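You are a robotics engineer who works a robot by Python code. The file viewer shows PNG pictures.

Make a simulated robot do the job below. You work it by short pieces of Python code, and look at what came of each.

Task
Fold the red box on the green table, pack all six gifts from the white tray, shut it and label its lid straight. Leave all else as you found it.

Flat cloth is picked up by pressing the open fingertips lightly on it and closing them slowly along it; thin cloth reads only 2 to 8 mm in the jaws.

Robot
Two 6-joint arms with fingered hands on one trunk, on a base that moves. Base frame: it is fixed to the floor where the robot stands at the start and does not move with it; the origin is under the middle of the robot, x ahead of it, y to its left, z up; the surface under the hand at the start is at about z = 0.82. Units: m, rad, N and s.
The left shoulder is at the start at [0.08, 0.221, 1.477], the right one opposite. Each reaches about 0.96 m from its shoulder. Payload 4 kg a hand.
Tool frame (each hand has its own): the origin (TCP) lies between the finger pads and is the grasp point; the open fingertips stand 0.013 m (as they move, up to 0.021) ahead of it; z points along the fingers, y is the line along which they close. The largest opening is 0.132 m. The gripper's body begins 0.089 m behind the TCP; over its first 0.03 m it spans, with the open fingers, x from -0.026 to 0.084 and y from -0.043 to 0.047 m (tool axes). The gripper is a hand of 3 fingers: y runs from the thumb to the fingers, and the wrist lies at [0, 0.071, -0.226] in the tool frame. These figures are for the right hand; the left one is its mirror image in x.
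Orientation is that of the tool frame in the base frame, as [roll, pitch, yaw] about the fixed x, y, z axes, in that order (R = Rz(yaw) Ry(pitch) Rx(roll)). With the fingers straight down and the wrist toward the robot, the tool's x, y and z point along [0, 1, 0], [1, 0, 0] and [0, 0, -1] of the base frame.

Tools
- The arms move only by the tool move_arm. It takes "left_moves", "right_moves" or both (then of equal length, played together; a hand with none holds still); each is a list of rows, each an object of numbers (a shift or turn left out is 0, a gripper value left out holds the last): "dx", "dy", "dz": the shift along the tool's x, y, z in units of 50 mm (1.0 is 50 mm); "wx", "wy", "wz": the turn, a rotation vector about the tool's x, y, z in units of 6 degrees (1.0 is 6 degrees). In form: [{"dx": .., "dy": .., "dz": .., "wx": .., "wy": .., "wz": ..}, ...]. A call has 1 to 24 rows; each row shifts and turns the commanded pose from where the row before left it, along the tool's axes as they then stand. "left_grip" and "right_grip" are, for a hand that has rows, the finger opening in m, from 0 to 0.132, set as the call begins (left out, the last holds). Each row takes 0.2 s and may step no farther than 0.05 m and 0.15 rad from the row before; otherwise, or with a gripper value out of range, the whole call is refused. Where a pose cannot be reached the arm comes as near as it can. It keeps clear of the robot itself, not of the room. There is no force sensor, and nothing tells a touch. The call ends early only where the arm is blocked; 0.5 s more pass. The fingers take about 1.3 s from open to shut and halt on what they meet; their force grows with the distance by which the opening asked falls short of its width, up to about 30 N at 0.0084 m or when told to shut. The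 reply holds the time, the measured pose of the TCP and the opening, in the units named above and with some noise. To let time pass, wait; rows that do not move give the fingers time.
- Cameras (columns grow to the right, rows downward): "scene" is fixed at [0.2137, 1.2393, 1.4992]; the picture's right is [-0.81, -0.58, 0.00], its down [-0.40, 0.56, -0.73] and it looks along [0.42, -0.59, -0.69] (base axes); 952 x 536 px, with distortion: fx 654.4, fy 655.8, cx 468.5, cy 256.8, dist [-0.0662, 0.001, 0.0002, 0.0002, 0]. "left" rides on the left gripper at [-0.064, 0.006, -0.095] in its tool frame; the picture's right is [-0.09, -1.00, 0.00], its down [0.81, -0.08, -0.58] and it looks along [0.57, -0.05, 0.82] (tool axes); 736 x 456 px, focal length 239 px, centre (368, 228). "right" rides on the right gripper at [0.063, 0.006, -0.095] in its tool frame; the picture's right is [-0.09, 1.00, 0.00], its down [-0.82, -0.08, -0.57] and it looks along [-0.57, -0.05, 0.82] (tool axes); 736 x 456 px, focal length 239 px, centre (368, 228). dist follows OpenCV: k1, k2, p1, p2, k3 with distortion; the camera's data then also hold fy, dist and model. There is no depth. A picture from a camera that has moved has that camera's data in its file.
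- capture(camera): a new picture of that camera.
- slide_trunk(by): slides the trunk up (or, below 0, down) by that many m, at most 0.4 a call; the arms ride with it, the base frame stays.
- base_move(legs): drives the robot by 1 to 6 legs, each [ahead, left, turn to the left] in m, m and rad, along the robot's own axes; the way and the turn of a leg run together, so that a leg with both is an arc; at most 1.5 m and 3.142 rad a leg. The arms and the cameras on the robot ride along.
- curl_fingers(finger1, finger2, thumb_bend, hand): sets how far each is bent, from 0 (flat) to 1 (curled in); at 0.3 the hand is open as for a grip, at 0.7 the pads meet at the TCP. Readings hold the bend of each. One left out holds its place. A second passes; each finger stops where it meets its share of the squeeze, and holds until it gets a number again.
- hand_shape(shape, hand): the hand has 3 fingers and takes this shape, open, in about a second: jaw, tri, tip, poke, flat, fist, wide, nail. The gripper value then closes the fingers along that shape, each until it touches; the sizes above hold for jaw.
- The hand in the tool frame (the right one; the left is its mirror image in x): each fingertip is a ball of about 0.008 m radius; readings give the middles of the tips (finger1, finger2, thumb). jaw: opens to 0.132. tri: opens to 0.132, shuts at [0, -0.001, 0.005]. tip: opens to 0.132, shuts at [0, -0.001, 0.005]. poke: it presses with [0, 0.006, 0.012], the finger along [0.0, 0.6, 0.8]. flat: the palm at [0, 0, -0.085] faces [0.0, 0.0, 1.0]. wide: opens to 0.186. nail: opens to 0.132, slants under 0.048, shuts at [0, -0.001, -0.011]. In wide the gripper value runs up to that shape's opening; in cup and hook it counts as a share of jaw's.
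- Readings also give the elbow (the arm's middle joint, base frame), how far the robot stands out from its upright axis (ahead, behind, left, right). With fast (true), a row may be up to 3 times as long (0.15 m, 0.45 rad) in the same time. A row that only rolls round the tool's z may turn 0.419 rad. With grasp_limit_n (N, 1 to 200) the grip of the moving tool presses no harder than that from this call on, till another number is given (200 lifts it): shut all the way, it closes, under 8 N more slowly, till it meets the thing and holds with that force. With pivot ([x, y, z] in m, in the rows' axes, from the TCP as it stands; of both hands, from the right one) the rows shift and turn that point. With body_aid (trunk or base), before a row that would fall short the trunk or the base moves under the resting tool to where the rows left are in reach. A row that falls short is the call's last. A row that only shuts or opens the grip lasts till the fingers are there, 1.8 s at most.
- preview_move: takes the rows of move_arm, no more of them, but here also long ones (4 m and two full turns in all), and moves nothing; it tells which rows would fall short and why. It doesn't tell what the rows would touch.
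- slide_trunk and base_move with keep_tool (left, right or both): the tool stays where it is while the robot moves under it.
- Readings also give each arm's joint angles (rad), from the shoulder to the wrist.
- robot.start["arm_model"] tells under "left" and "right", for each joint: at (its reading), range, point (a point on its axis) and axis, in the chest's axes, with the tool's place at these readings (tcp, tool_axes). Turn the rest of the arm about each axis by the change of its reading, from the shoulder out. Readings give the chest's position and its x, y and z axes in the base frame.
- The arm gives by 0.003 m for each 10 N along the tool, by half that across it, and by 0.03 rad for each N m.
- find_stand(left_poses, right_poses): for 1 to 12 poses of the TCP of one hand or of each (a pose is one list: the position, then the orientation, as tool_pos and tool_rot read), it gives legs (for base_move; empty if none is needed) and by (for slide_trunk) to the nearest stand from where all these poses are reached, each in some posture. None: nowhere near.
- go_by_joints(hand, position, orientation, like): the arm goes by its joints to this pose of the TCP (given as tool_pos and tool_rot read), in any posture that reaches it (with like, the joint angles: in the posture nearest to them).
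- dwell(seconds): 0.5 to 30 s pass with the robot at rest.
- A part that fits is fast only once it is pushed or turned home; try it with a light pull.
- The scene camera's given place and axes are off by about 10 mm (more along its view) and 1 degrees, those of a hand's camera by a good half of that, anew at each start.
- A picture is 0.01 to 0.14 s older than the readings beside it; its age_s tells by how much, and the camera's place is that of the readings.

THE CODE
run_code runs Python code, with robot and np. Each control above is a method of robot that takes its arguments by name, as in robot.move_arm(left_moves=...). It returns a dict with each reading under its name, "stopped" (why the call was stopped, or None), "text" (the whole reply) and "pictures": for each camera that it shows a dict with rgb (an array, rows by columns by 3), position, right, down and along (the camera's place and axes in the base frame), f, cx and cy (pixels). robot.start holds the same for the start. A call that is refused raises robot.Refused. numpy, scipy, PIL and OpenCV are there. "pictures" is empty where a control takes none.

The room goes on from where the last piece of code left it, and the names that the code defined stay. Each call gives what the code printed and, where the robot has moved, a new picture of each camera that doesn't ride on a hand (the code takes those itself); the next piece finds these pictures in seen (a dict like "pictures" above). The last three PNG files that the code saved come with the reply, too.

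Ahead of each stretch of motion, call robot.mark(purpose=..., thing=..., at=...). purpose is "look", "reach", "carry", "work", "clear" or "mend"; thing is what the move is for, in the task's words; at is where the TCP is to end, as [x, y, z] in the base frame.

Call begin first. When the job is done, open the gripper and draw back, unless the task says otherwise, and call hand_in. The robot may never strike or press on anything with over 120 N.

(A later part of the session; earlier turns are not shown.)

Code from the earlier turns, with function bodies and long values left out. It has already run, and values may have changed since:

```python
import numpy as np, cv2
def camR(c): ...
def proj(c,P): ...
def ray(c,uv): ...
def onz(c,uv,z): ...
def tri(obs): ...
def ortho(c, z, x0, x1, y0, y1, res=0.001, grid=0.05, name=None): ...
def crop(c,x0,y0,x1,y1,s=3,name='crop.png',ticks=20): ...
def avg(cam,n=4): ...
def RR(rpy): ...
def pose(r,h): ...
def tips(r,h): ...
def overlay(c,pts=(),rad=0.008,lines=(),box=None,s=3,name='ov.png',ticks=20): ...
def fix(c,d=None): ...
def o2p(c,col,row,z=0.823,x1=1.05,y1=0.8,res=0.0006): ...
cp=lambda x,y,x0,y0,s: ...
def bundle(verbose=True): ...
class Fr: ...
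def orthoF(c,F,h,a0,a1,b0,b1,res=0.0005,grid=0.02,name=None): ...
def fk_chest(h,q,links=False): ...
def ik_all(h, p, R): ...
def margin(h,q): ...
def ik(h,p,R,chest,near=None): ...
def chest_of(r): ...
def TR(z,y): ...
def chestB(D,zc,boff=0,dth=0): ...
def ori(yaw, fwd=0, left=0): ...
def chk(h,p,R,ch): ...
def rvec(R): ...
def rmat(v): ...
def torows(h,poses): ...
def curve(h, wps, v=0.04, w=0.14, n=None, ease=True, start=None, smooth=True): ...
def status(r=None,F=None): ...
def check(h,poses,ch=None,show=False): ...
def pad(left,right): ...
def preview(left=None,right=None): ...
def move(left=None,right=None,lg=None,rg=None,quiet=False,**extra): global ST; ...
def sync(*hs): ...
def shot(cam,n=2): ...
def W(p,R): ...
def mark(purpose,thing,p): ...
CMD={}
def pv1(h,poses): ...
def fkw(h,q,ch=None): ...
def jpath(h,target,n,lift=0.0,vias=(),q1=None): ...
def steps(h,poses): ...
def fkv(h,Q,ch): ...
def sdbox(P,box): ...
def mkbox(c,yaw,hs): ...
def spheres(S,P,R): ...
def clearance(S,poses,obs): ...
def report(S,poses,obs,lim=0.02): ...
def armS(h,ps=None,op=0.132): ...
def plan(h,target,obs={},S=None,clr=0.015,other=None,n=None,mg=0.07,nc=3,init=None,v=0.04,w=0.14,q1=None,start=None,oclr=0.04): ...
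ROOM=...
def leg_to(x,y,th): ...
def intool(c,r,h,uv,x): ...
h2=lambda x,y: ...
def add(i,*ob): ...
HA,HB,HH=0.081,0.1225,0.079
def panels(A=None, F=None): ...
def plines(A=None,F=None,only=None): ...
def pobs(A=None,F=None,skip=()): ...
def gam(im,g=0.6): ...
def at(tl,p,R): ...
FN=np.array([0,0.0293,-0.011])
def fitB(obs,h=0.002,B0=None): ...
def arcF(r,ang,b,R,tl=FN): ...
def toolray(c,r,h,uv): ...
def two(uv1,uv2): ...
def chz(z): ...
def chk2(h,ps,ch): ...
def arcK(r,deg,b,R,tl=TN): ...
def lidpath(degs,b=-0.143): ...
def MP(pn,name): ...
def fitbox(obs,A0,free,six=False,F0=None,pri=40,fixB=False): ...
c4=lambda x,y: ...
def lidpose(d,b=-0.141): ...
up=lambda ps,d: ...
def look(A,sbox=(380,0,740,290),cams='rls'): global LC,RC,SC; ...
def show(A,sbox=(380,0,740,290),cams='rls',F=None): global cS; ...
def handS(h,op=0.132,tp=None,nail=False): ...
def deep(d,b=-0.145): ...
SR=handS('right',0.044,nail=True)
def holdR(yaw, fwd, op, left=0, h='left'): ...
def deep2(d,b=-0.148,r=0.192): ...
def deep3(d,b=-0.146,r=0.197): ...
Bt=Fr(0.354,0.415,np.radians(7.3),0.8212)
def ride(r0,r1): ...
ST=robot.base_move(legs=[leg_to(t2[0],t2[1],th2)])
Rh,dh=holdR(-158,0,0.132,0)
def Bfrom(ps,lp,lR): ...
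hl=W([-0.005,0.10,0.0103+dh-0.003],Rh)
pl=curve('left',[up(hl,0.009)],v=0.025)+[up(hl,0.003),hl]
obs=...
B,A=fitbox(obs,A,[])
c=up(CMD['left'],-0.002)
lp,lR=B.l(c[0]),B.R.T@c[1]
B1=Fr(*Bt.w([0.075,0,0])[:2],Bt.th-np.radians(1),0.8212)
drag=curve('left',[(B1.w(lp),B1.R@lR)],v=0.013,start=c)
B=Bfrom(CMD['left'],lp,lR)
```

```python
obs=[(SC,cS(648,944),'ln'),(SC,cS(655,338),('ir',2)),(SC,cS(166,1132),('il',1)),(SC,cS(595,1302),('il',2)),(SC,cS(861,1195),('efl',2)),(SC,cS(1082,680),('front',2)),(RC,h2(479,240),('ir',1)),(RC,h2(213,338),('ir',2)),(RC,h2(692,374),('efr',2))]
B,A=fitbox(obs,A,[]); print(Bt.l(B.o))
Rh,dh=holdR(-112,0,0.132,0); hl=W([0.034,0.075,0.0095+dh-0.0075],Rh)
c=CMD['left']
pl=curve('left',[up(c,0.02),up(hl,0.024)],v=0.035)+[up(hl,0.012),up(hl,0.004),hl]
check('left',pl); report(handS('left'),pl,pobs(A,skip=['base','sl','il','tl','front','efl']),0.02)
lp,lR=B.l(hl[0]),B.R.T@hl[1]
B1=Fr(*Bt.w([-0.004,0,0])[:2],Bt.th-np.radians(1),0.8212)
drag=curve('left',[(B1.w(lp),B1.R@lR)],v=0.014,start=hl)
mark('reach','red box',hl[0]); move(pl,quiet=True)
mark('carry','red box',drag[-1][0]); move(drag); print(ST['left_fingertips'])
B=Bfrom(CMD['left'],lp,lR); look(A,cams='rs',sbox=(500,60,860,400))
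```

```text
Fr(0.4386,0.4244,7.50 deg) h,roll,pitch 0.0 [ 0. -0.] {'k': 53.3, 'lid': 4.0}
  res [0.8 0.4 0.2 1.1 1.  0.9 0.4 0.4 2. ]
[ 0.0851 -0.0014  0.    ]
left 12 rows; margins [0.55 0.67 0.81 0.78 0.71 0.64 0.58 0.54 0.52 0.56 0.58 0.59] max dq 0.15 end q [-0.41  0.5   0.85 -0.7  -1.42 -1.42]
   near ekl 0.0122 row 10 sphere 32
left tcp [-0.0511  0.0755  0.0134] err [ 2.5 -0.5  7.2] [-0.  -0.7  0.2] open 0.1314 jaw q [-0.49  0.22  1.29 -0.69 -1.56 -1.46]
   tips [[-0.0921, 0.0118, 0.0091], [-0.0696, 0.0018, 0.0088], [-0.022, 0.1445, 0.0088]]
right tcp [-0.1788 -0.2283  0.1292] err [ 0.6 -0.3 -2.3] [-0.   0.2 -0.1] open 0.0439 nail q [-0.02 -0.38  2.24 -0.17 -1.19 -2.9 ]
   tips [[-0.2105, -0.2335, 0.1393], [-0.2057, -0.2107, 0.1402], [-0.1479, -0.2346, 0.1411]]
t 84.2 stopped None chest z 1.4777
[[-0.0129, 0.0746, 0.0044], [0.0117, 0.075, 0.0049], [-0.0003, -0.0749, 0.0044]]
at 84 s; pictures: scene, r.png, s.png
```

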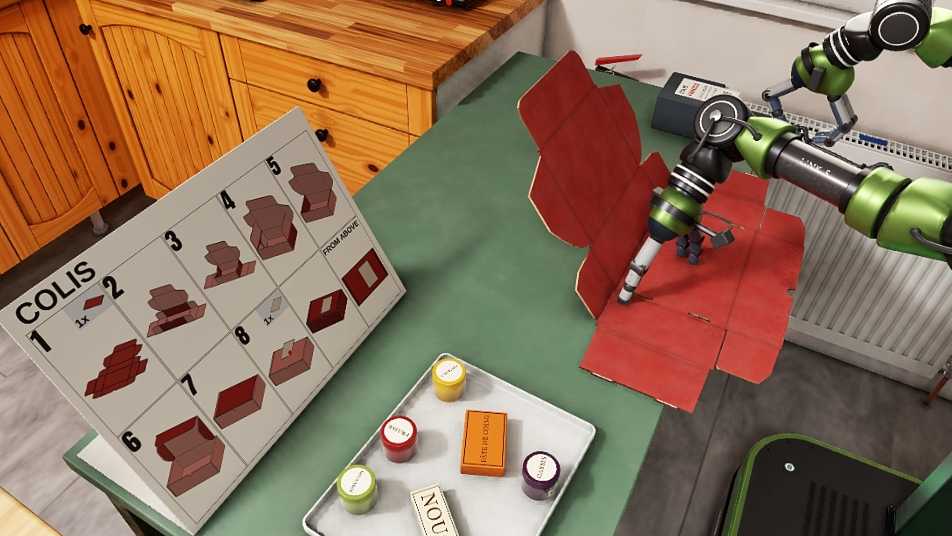

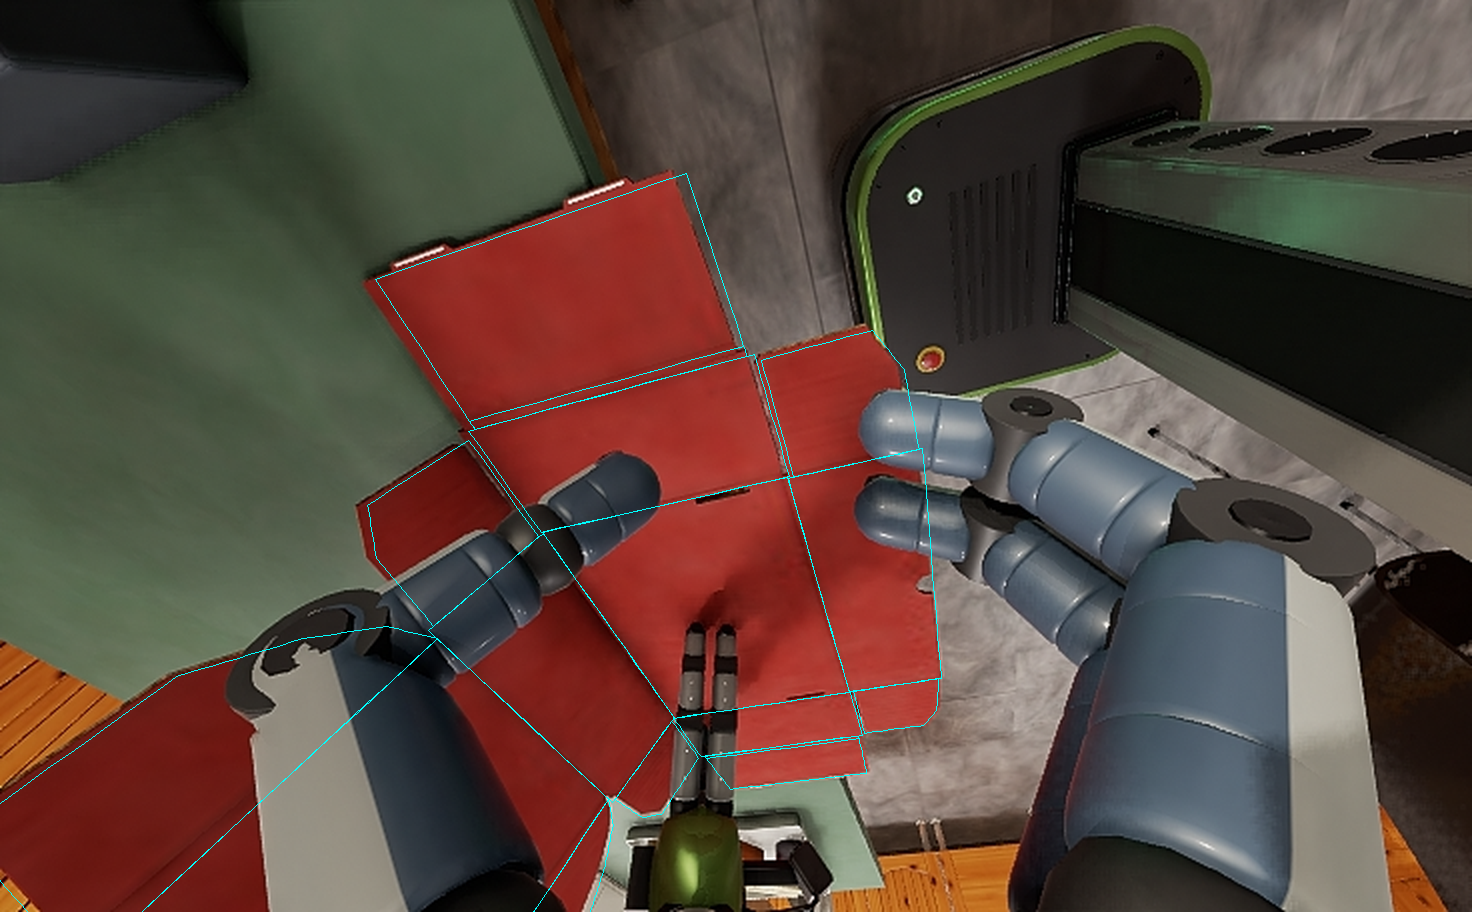

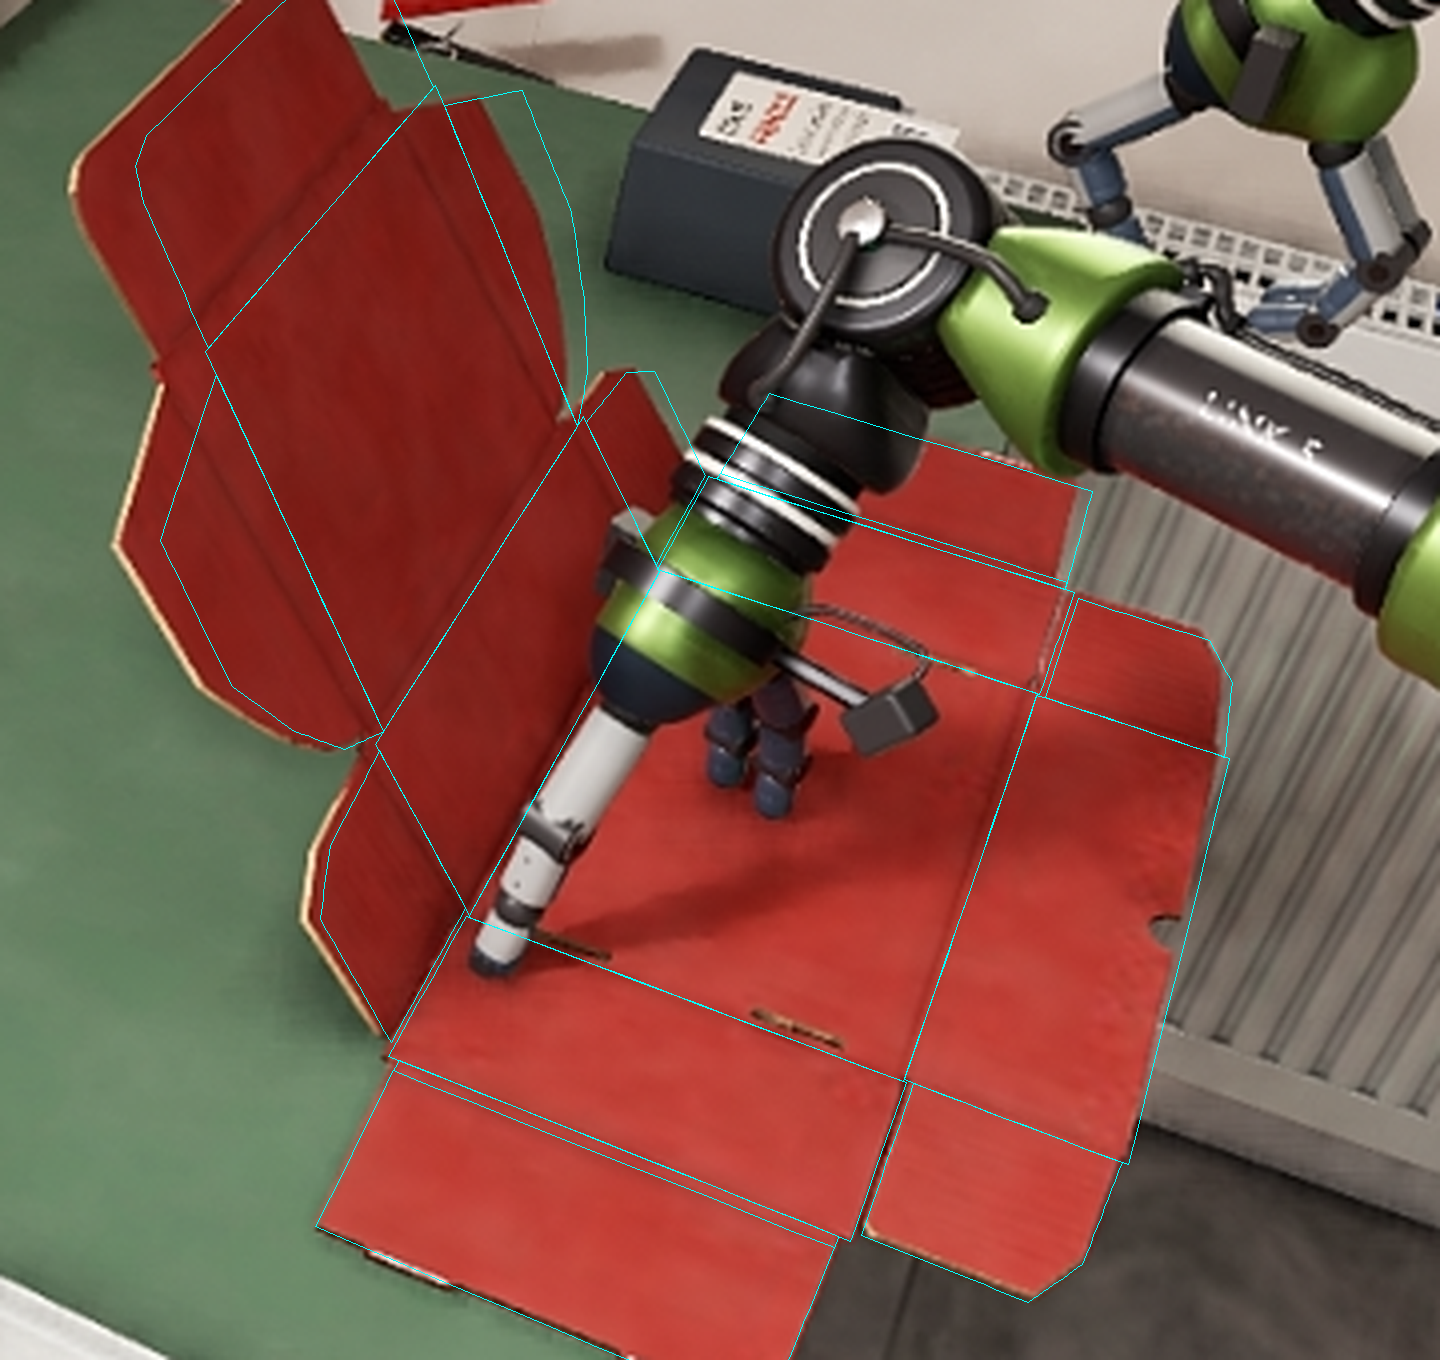

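```python
obs=[(SC,cS(797,1029),'ln'),(SC,cS(315,1227),('il',1)),(SC,cS(1026,1297),('efl',2)),(SC,cS(1219,752),('front',2)),(RC,h2(675,172),('ir',1)),(RC,h2(364,283),('ir',2)),(RC,h2(722,496),'rn'),(RC,h2(806,695),'ln'),(RC,h2(865,326),('efr',2)),
 (RC,h2(357,506),('ekr',2)),(SC,cS(124,545),('dl',4)),(SC,cS(163,372),('lid',2)),(SC,cS(476,97),('dr',4)),(SC,cS(310,920),('ekl',2))]
B,A=fitbox(obs,A,['k','lid']); print(Bt.l(B.o))
print('table edge',[B.l(onz(RC,h2(*u),0.8205)) for u in [(512,0),(587,183),(845,780)]],B.l([0.3805,-0.128,0.82]),B.l([0.2505,0.886,0.82]))
def fw(d,b=-0.085,r=0.061):
    a=np.radians(d); off=np.interp(d,[0,30],[0.015,0.0105]); tilt=np.interp(d,[0,40,90,135],[28,22,10,2])
    return at(FN,[-HA-r*np.cos(a)-off*np.sin(a),b,0.0015+r*np.sin(a)-off*np.cos(a)],ori(180,tilt))
R0_=ori(180,28)
app=curve('right',[at(FN,[-0.175,-0.12,0.06],ori(178,20)),at(FN,[-0.180,-0.088,0.005],R0_),at(FN,[-0.172,-0.085,-0.014],R0_)],v=0.035)
sw=[at(FN,[-0.158,-0.085,-0.015],R0_),fw(0)]+[fw(d) for d in [8,20,34,48,62,76,90,103,114,123,129,131,131]]
check('right',app+sw); print(steps('right',app+sw)); report(SR,app,{**ROOM,**pobs(A)},0.01)
print(robot.preview_move(right_moves=torows('right',app[::2]+sw))['text'])
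```

```text
Fr(0.3526,0.4139,6.81 deg) h,roll,pitch 0.0 [-0. -0.] {'k': 49.4, 'lid': 3.5}
  res [0.7 0.5 0.6 0.7 0.9 0.8 0.3 1.4 1.7 1.  1.5 1.7 1.9 0. ]
[-0.0015 -0.0009  0.    ]
table edge [array([-0.0397, -0.35  , -0.0007]), array([-0.0394, -0.2921, -0.0007]), array([-0.0503,  0.3045, -0.0007])] [-0.0365 -0.5414 -0.0012] [-0.0454  0.4809 -0.0012]
right 23 rows; margins [0.16 0.31 0.34 0.41 0.51 0.58 0.63 0.66 0.68 0.7  0.69 0.68 0.68 0.65 0.62 0.62 0.59 0.51 0.46 0.42 0.4  0.4  0.4 ] max dq 0.29 end q [-0.43 -0.14  1.79 -0.36 -0.99 -2.6 ]
(np.float64(0.032213896232204955), np.float64(0.09342825419343324))
   near front 0.0043 row 7 sphere 32
every row is in reach
right fingertips at the last pose, as now bent (base frame): [[0.314, 0.312, 0.875], [0.311, 0.336, 0.875], [0.373, 0.331, 0.878]]
at 84 s; pictures: scene
```

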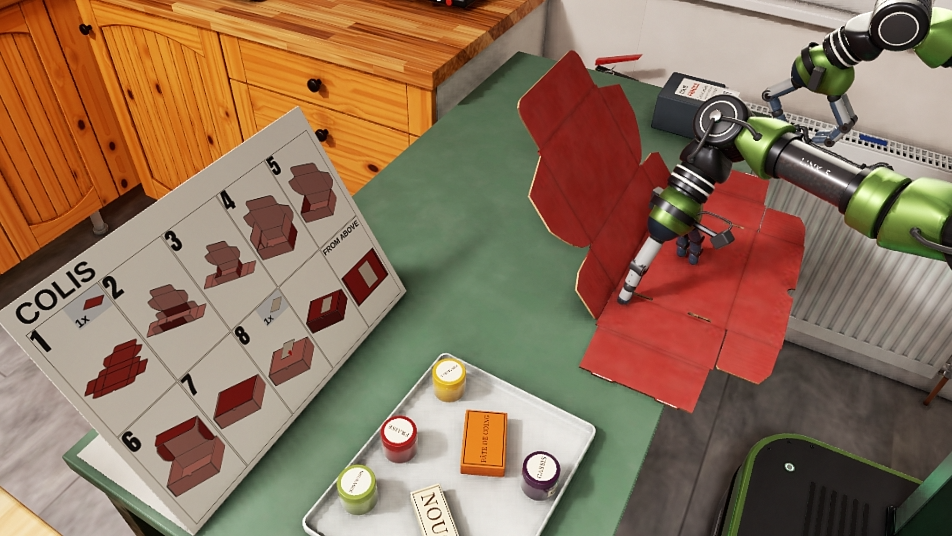

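```python
mark('reach','red box',app[-1][0]); move(right=app,quiet=True)
mark('work','red box',sw[-1][0]); move(right=sw); print(ST['right_fingertips'])
A['f']=131; look(A,cams='rs',sbox=(500,60,860,400))
```

```text
left tcp [0.0337 0.0746 0.013 ] err [ 1.5 -1.   6.8] [-0.1 -0.7  0.5] open 0.1314 jaw q [-0.49  0.22  1.29 -0.69 -1.57 -1.46]
   tips [[-0.0062, 0.0103, 0.0087], [0.0168, 0.0014, 0.0085], [0.0615, 0.1442, 0.0083]]
right tcp [-0.0195 -0.0845  0.0448] err [-0.4  0.5 -0. ] [-0.1  0.4  0.1] open 0.043 nail q [-0.42 -0.15  1.8  -0.35 -0.99 -2.61]
   tips [[-0.049, -0.0968, 0.0548], [-0.0487, -0.0724, 0.0538], [0.0115, -0.084, 0.0581]]
t 90.6 stopped None chest z 1.4777
[[0.0123, 0.0291, -0.0112], [-0.0121, 0.0288, -0.0102], [-0.0004, -0.0315, -0.012]]
at 91 s; pictures: scene, r.png, s.png
```

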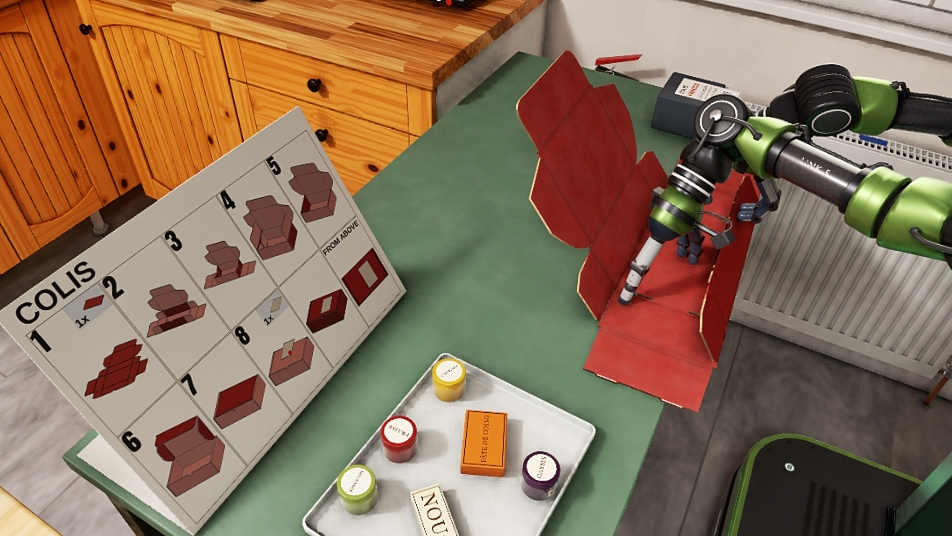

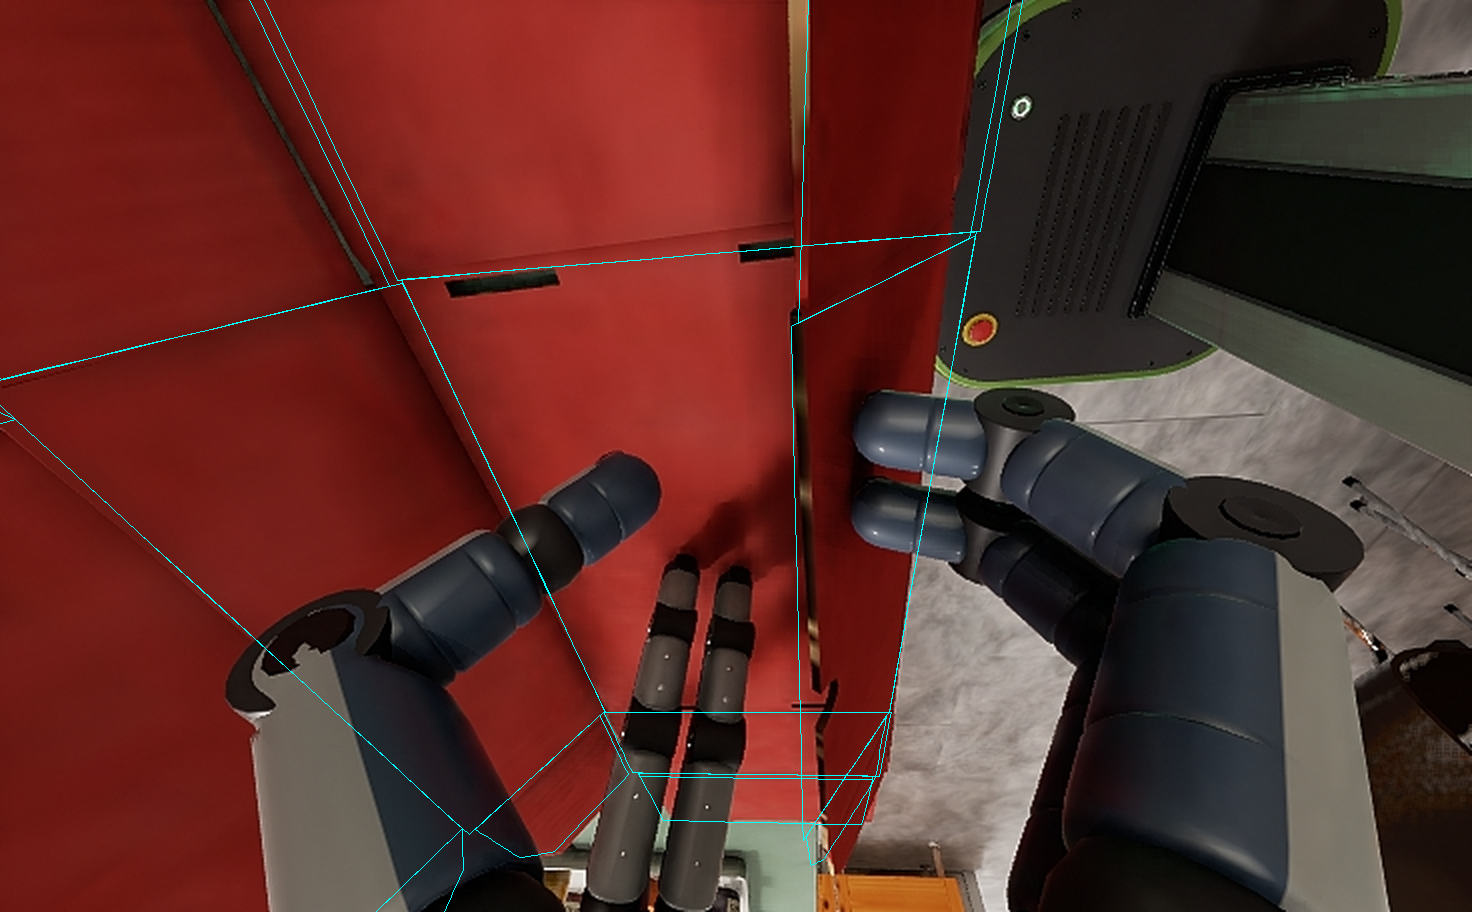

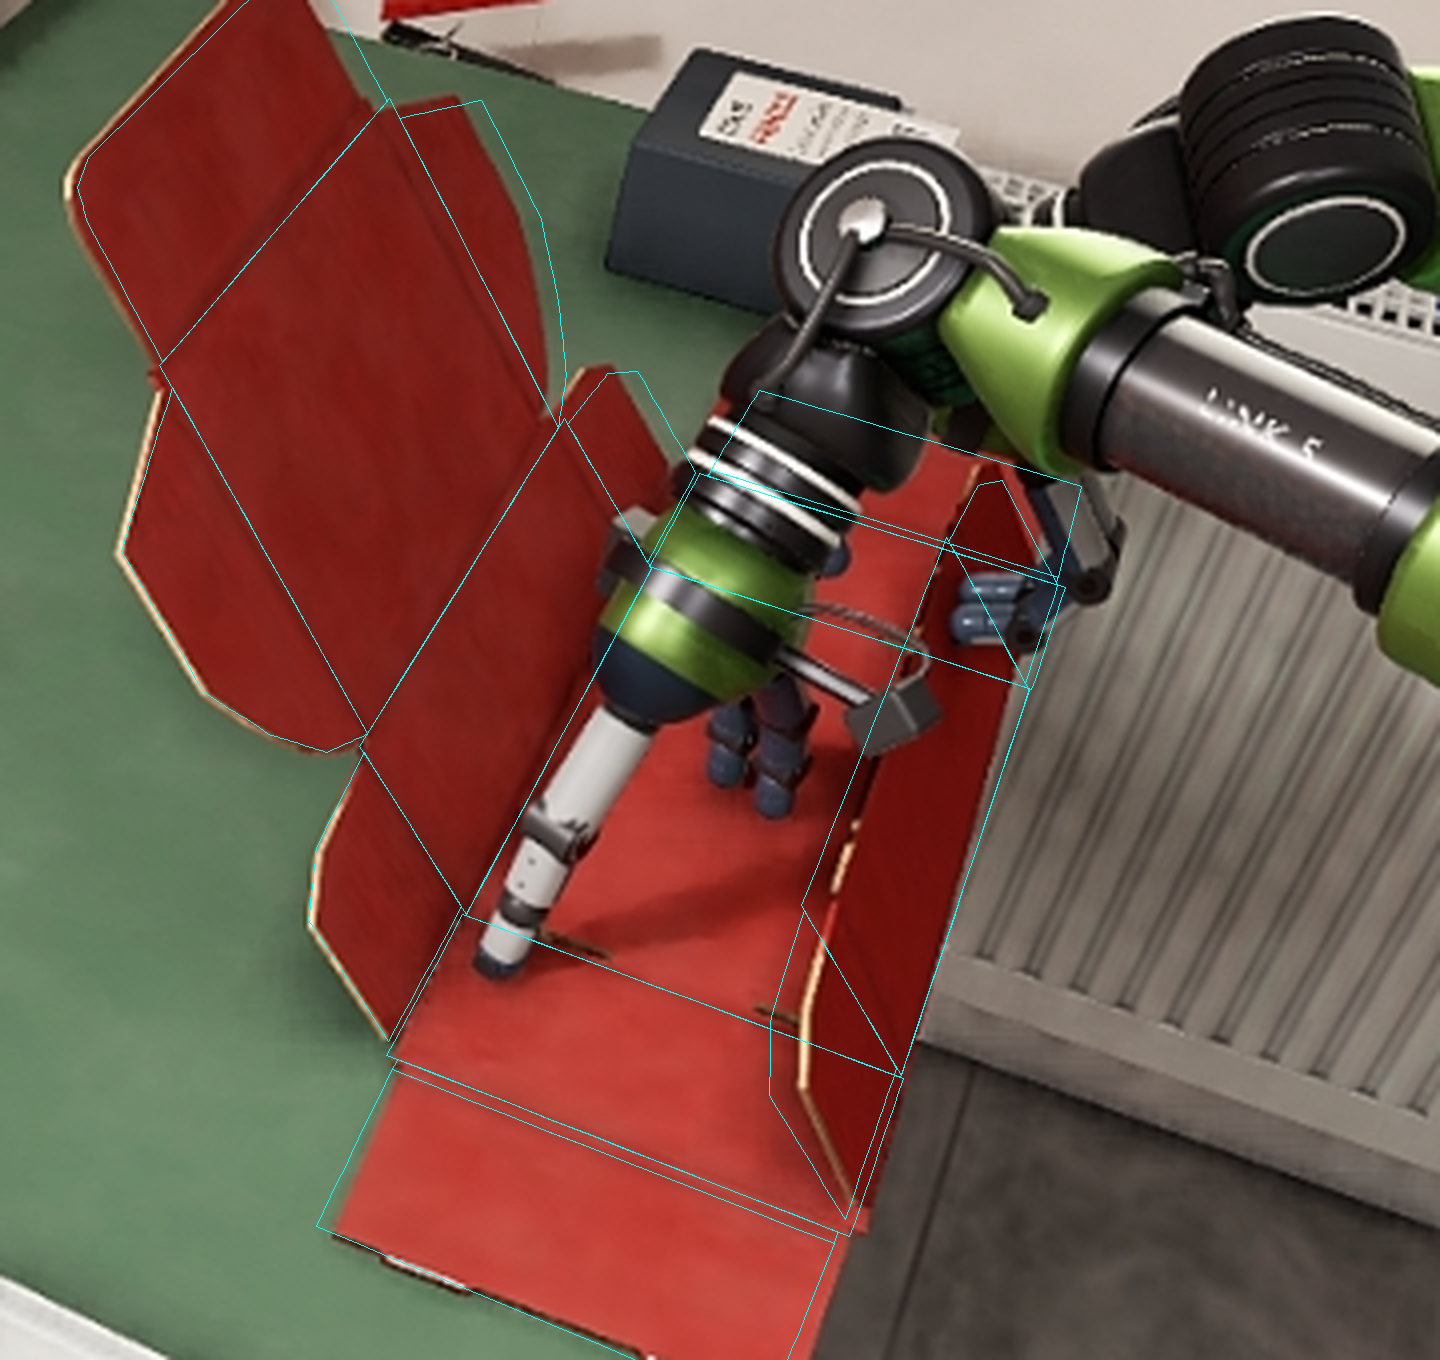

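```python
B=Fr(*B.w([0.002,0,0])[:2],B.th+np.radians(1.7),0.8212)
pr=[fw(d) for d in [122,110,95,80,68,62]]
mark('clear','red box',pr[-1][0]); move(right=pr)
A['f']=75; look(A,cams='rs',sbox=(500,60,860,400))
```

```text
left tcp [0.0336 0.0738 0.0133] err [ 1.2 -0.9  7.1] [-0.1 -0.5  0.4] open 0.132 jaw q [-0.49  0.22  1.29 -0.69 -1.57 -1.46]
   tips [[-0.0065, 0.0118, 0.0078], [0.0144, 0.0012, 0.0089], [0.0636, 0.1424, 0.0085]]
right tcp [-0.0891 -0.0839  0.0474] err [-1.4  1.1 -0.9] [ 0.3 -0.1  0. ] open 0.0431 nail q [-0.62 -0.42  1.94 -0.75 -0.78 -2.19]
   tips [[-0.1209, -0.0959, 0.0488], [-0.1196, -0.0718, 0.0489], [-0.0624, -0.0836, 0.068]]
t 92.3 stopped None chest z 1.4767
at 92 s; pictures: scene, r.png, s.png
```

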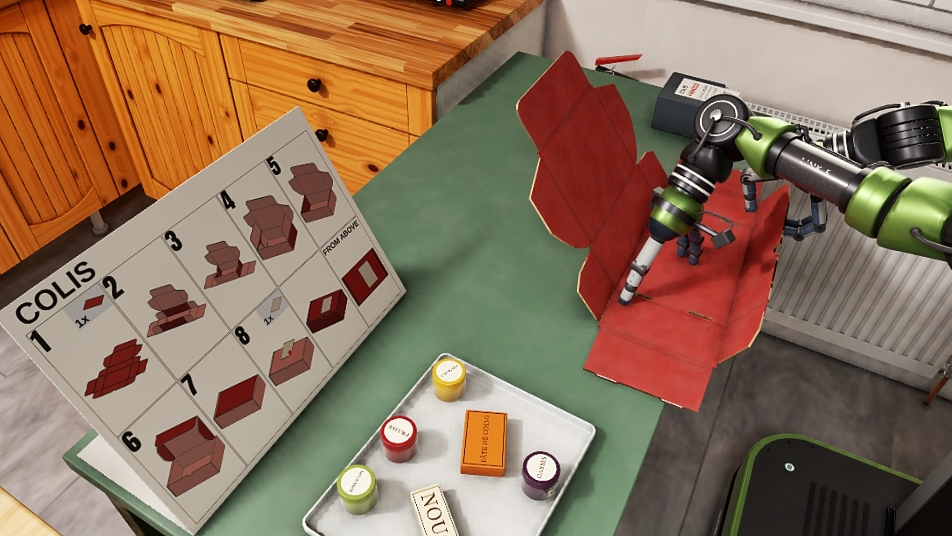

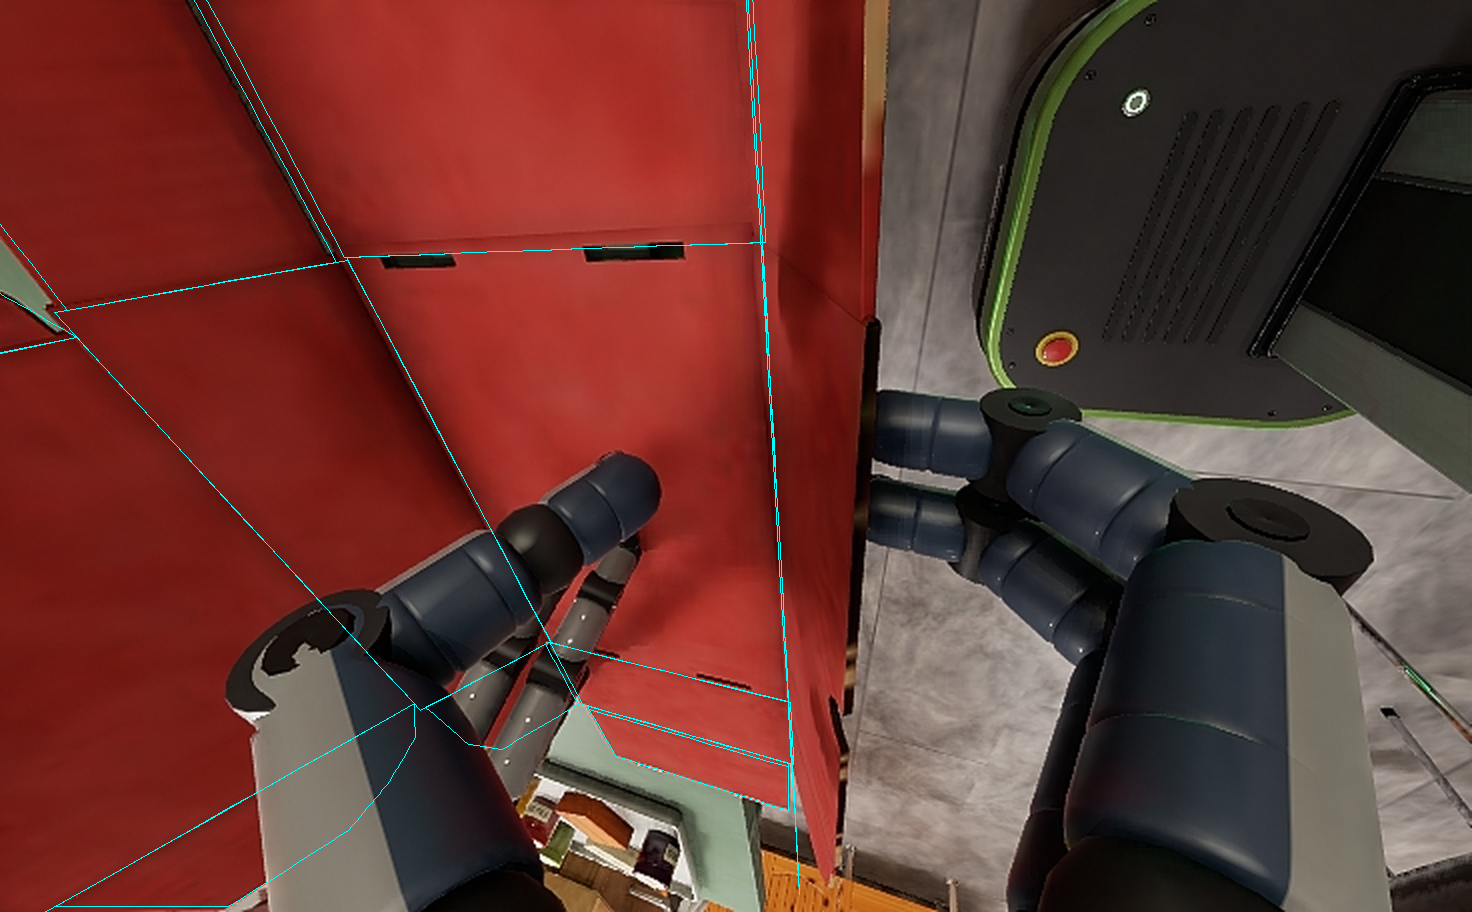

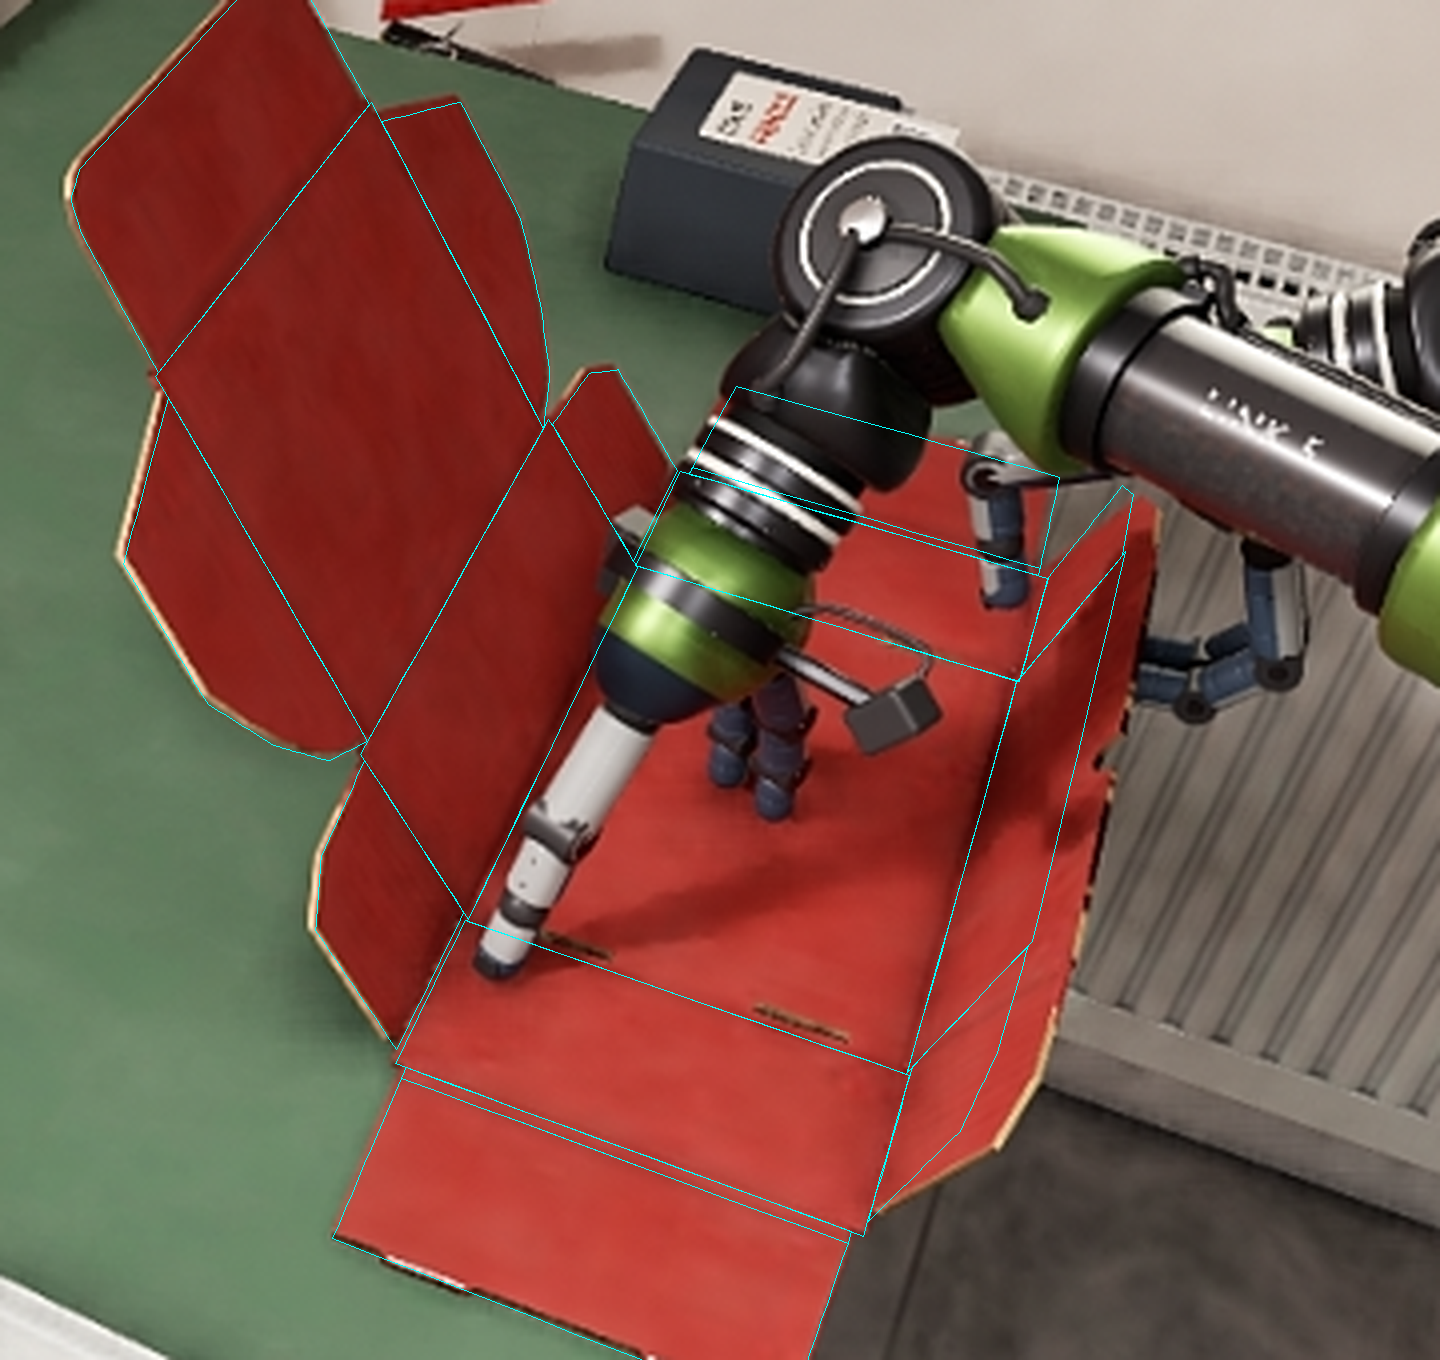

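```python
import inspect
status()
print(A)
print(B.__dict__)
```

```text
left tcp [0.0336 0.0738 0.0133] err [ 1.2 -0.9  7.1] [-0.1 -0.5  0.4] open 0.132 jaw q [-0.49  0.22  1.29 -0.69 -1.57 -1.46]
   tips [[-0.0065, 0.0118, 0.0078], [0.0144, 0.0012, 0.0089], [0.0636, 0.1424, 0.0085]]
right tcp [-0.0891 -0.0839  0.0474] err [-1.4  1.1 -0.9] [ 0.3 -0.1  0. ] open 0.0431 nail q [-0.62 -0.42  1.94 -0.75 -0.78 -2.19]
   tips [[-0.1209, -0.0959, 0.0488], [-0.1196, -0.0718, 0.0489], [-0.0624, -0.0836, 0.068]]
t 92.3 stopped None chest z 1.4767
{'k': np.float64(49.42646417117945), 'lid': np.float64(3.45862711602852), 'f': 75}
{'o': array([0.3546, 0.4141, 0.8212]), 'th': np.float64(0.14846693778649023), 'R': array([[ 0.989 , -0.1479,  0.    ],
       [ 0.1479,  0.989 ,  0.    ],
       [ 0.    ,  0.    ,  1.    ]])}
at 92 s; pictures: none, as the robot has not moved
```

```python
A['f']=62
look(A)
print(ST.keys())
print(robot.start['arm_model']['right'])
```

```text
dict_keys(['stopped', 'text', 'clock', 'left_tool_pos', 'left_tool_rot', 'left_opening', 'left_shape', 'left_bend', 'left_fingertips', 'left_joint angles', 'left_elbow', 'right_tool_pos', 'right_tool_rot', 'right_opening', 'right_shape', 'right_bend', 'right_fingertips', 'right_joint angles', 'right_elbow', "right joints allow a turn about the tool's z of", 'trunk travel left (down, up)', 'robot x, y, heading', 'stands out', 'chest position', 'chest axes', 'pictures'])
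{'at': [-0.49114, 0.78365, 0.0, 0.6264, 0.34226, -2.02092, 0.54332], 'range': [[-1.8675, 1.8675], [-1.15192, 2.16421], [0.0, 0.0], [0.03491, 2.56563], [-2.86234, 2.86234], [-2.00713, 2.00713], [-3.00197, 3.00197]], 'point': [[0.0744, -0.2222, 0.1038], [0.0748, -0.2221, 0.0002], [0.1451, -0.1846, -0.0792], [0.3327, -0.0844, -0.2376], [0.4228, -0.0363, -0.2922], [0.6254, 0.072, -0.3286], [0.5807, 0.0721, -0.3825]], 'axis': [[0.0035, 0.0009, -1.0], [0.4716, -0.8818, 0.0009], [0.0, 0.0, 0.0], [0.4716, -0.8818, 0.0009], [0.871, 0.4656, -0.1566], [0.398, -0.8557, -0.3305], [-0.6382, 0.0005, -0.7698]], 'slides': [False, False, False, False, False, False, False], 'tcp': [0.556, 0.0722, -0.5546], 'tool_axes': [[-0.0001, 1.0, 0.0007], [1.0, 0.0001, 0.0059], [0.0059, 0.0007, -1.0]]}
at 92 s; pictures: r.png, l.png, s.png
```

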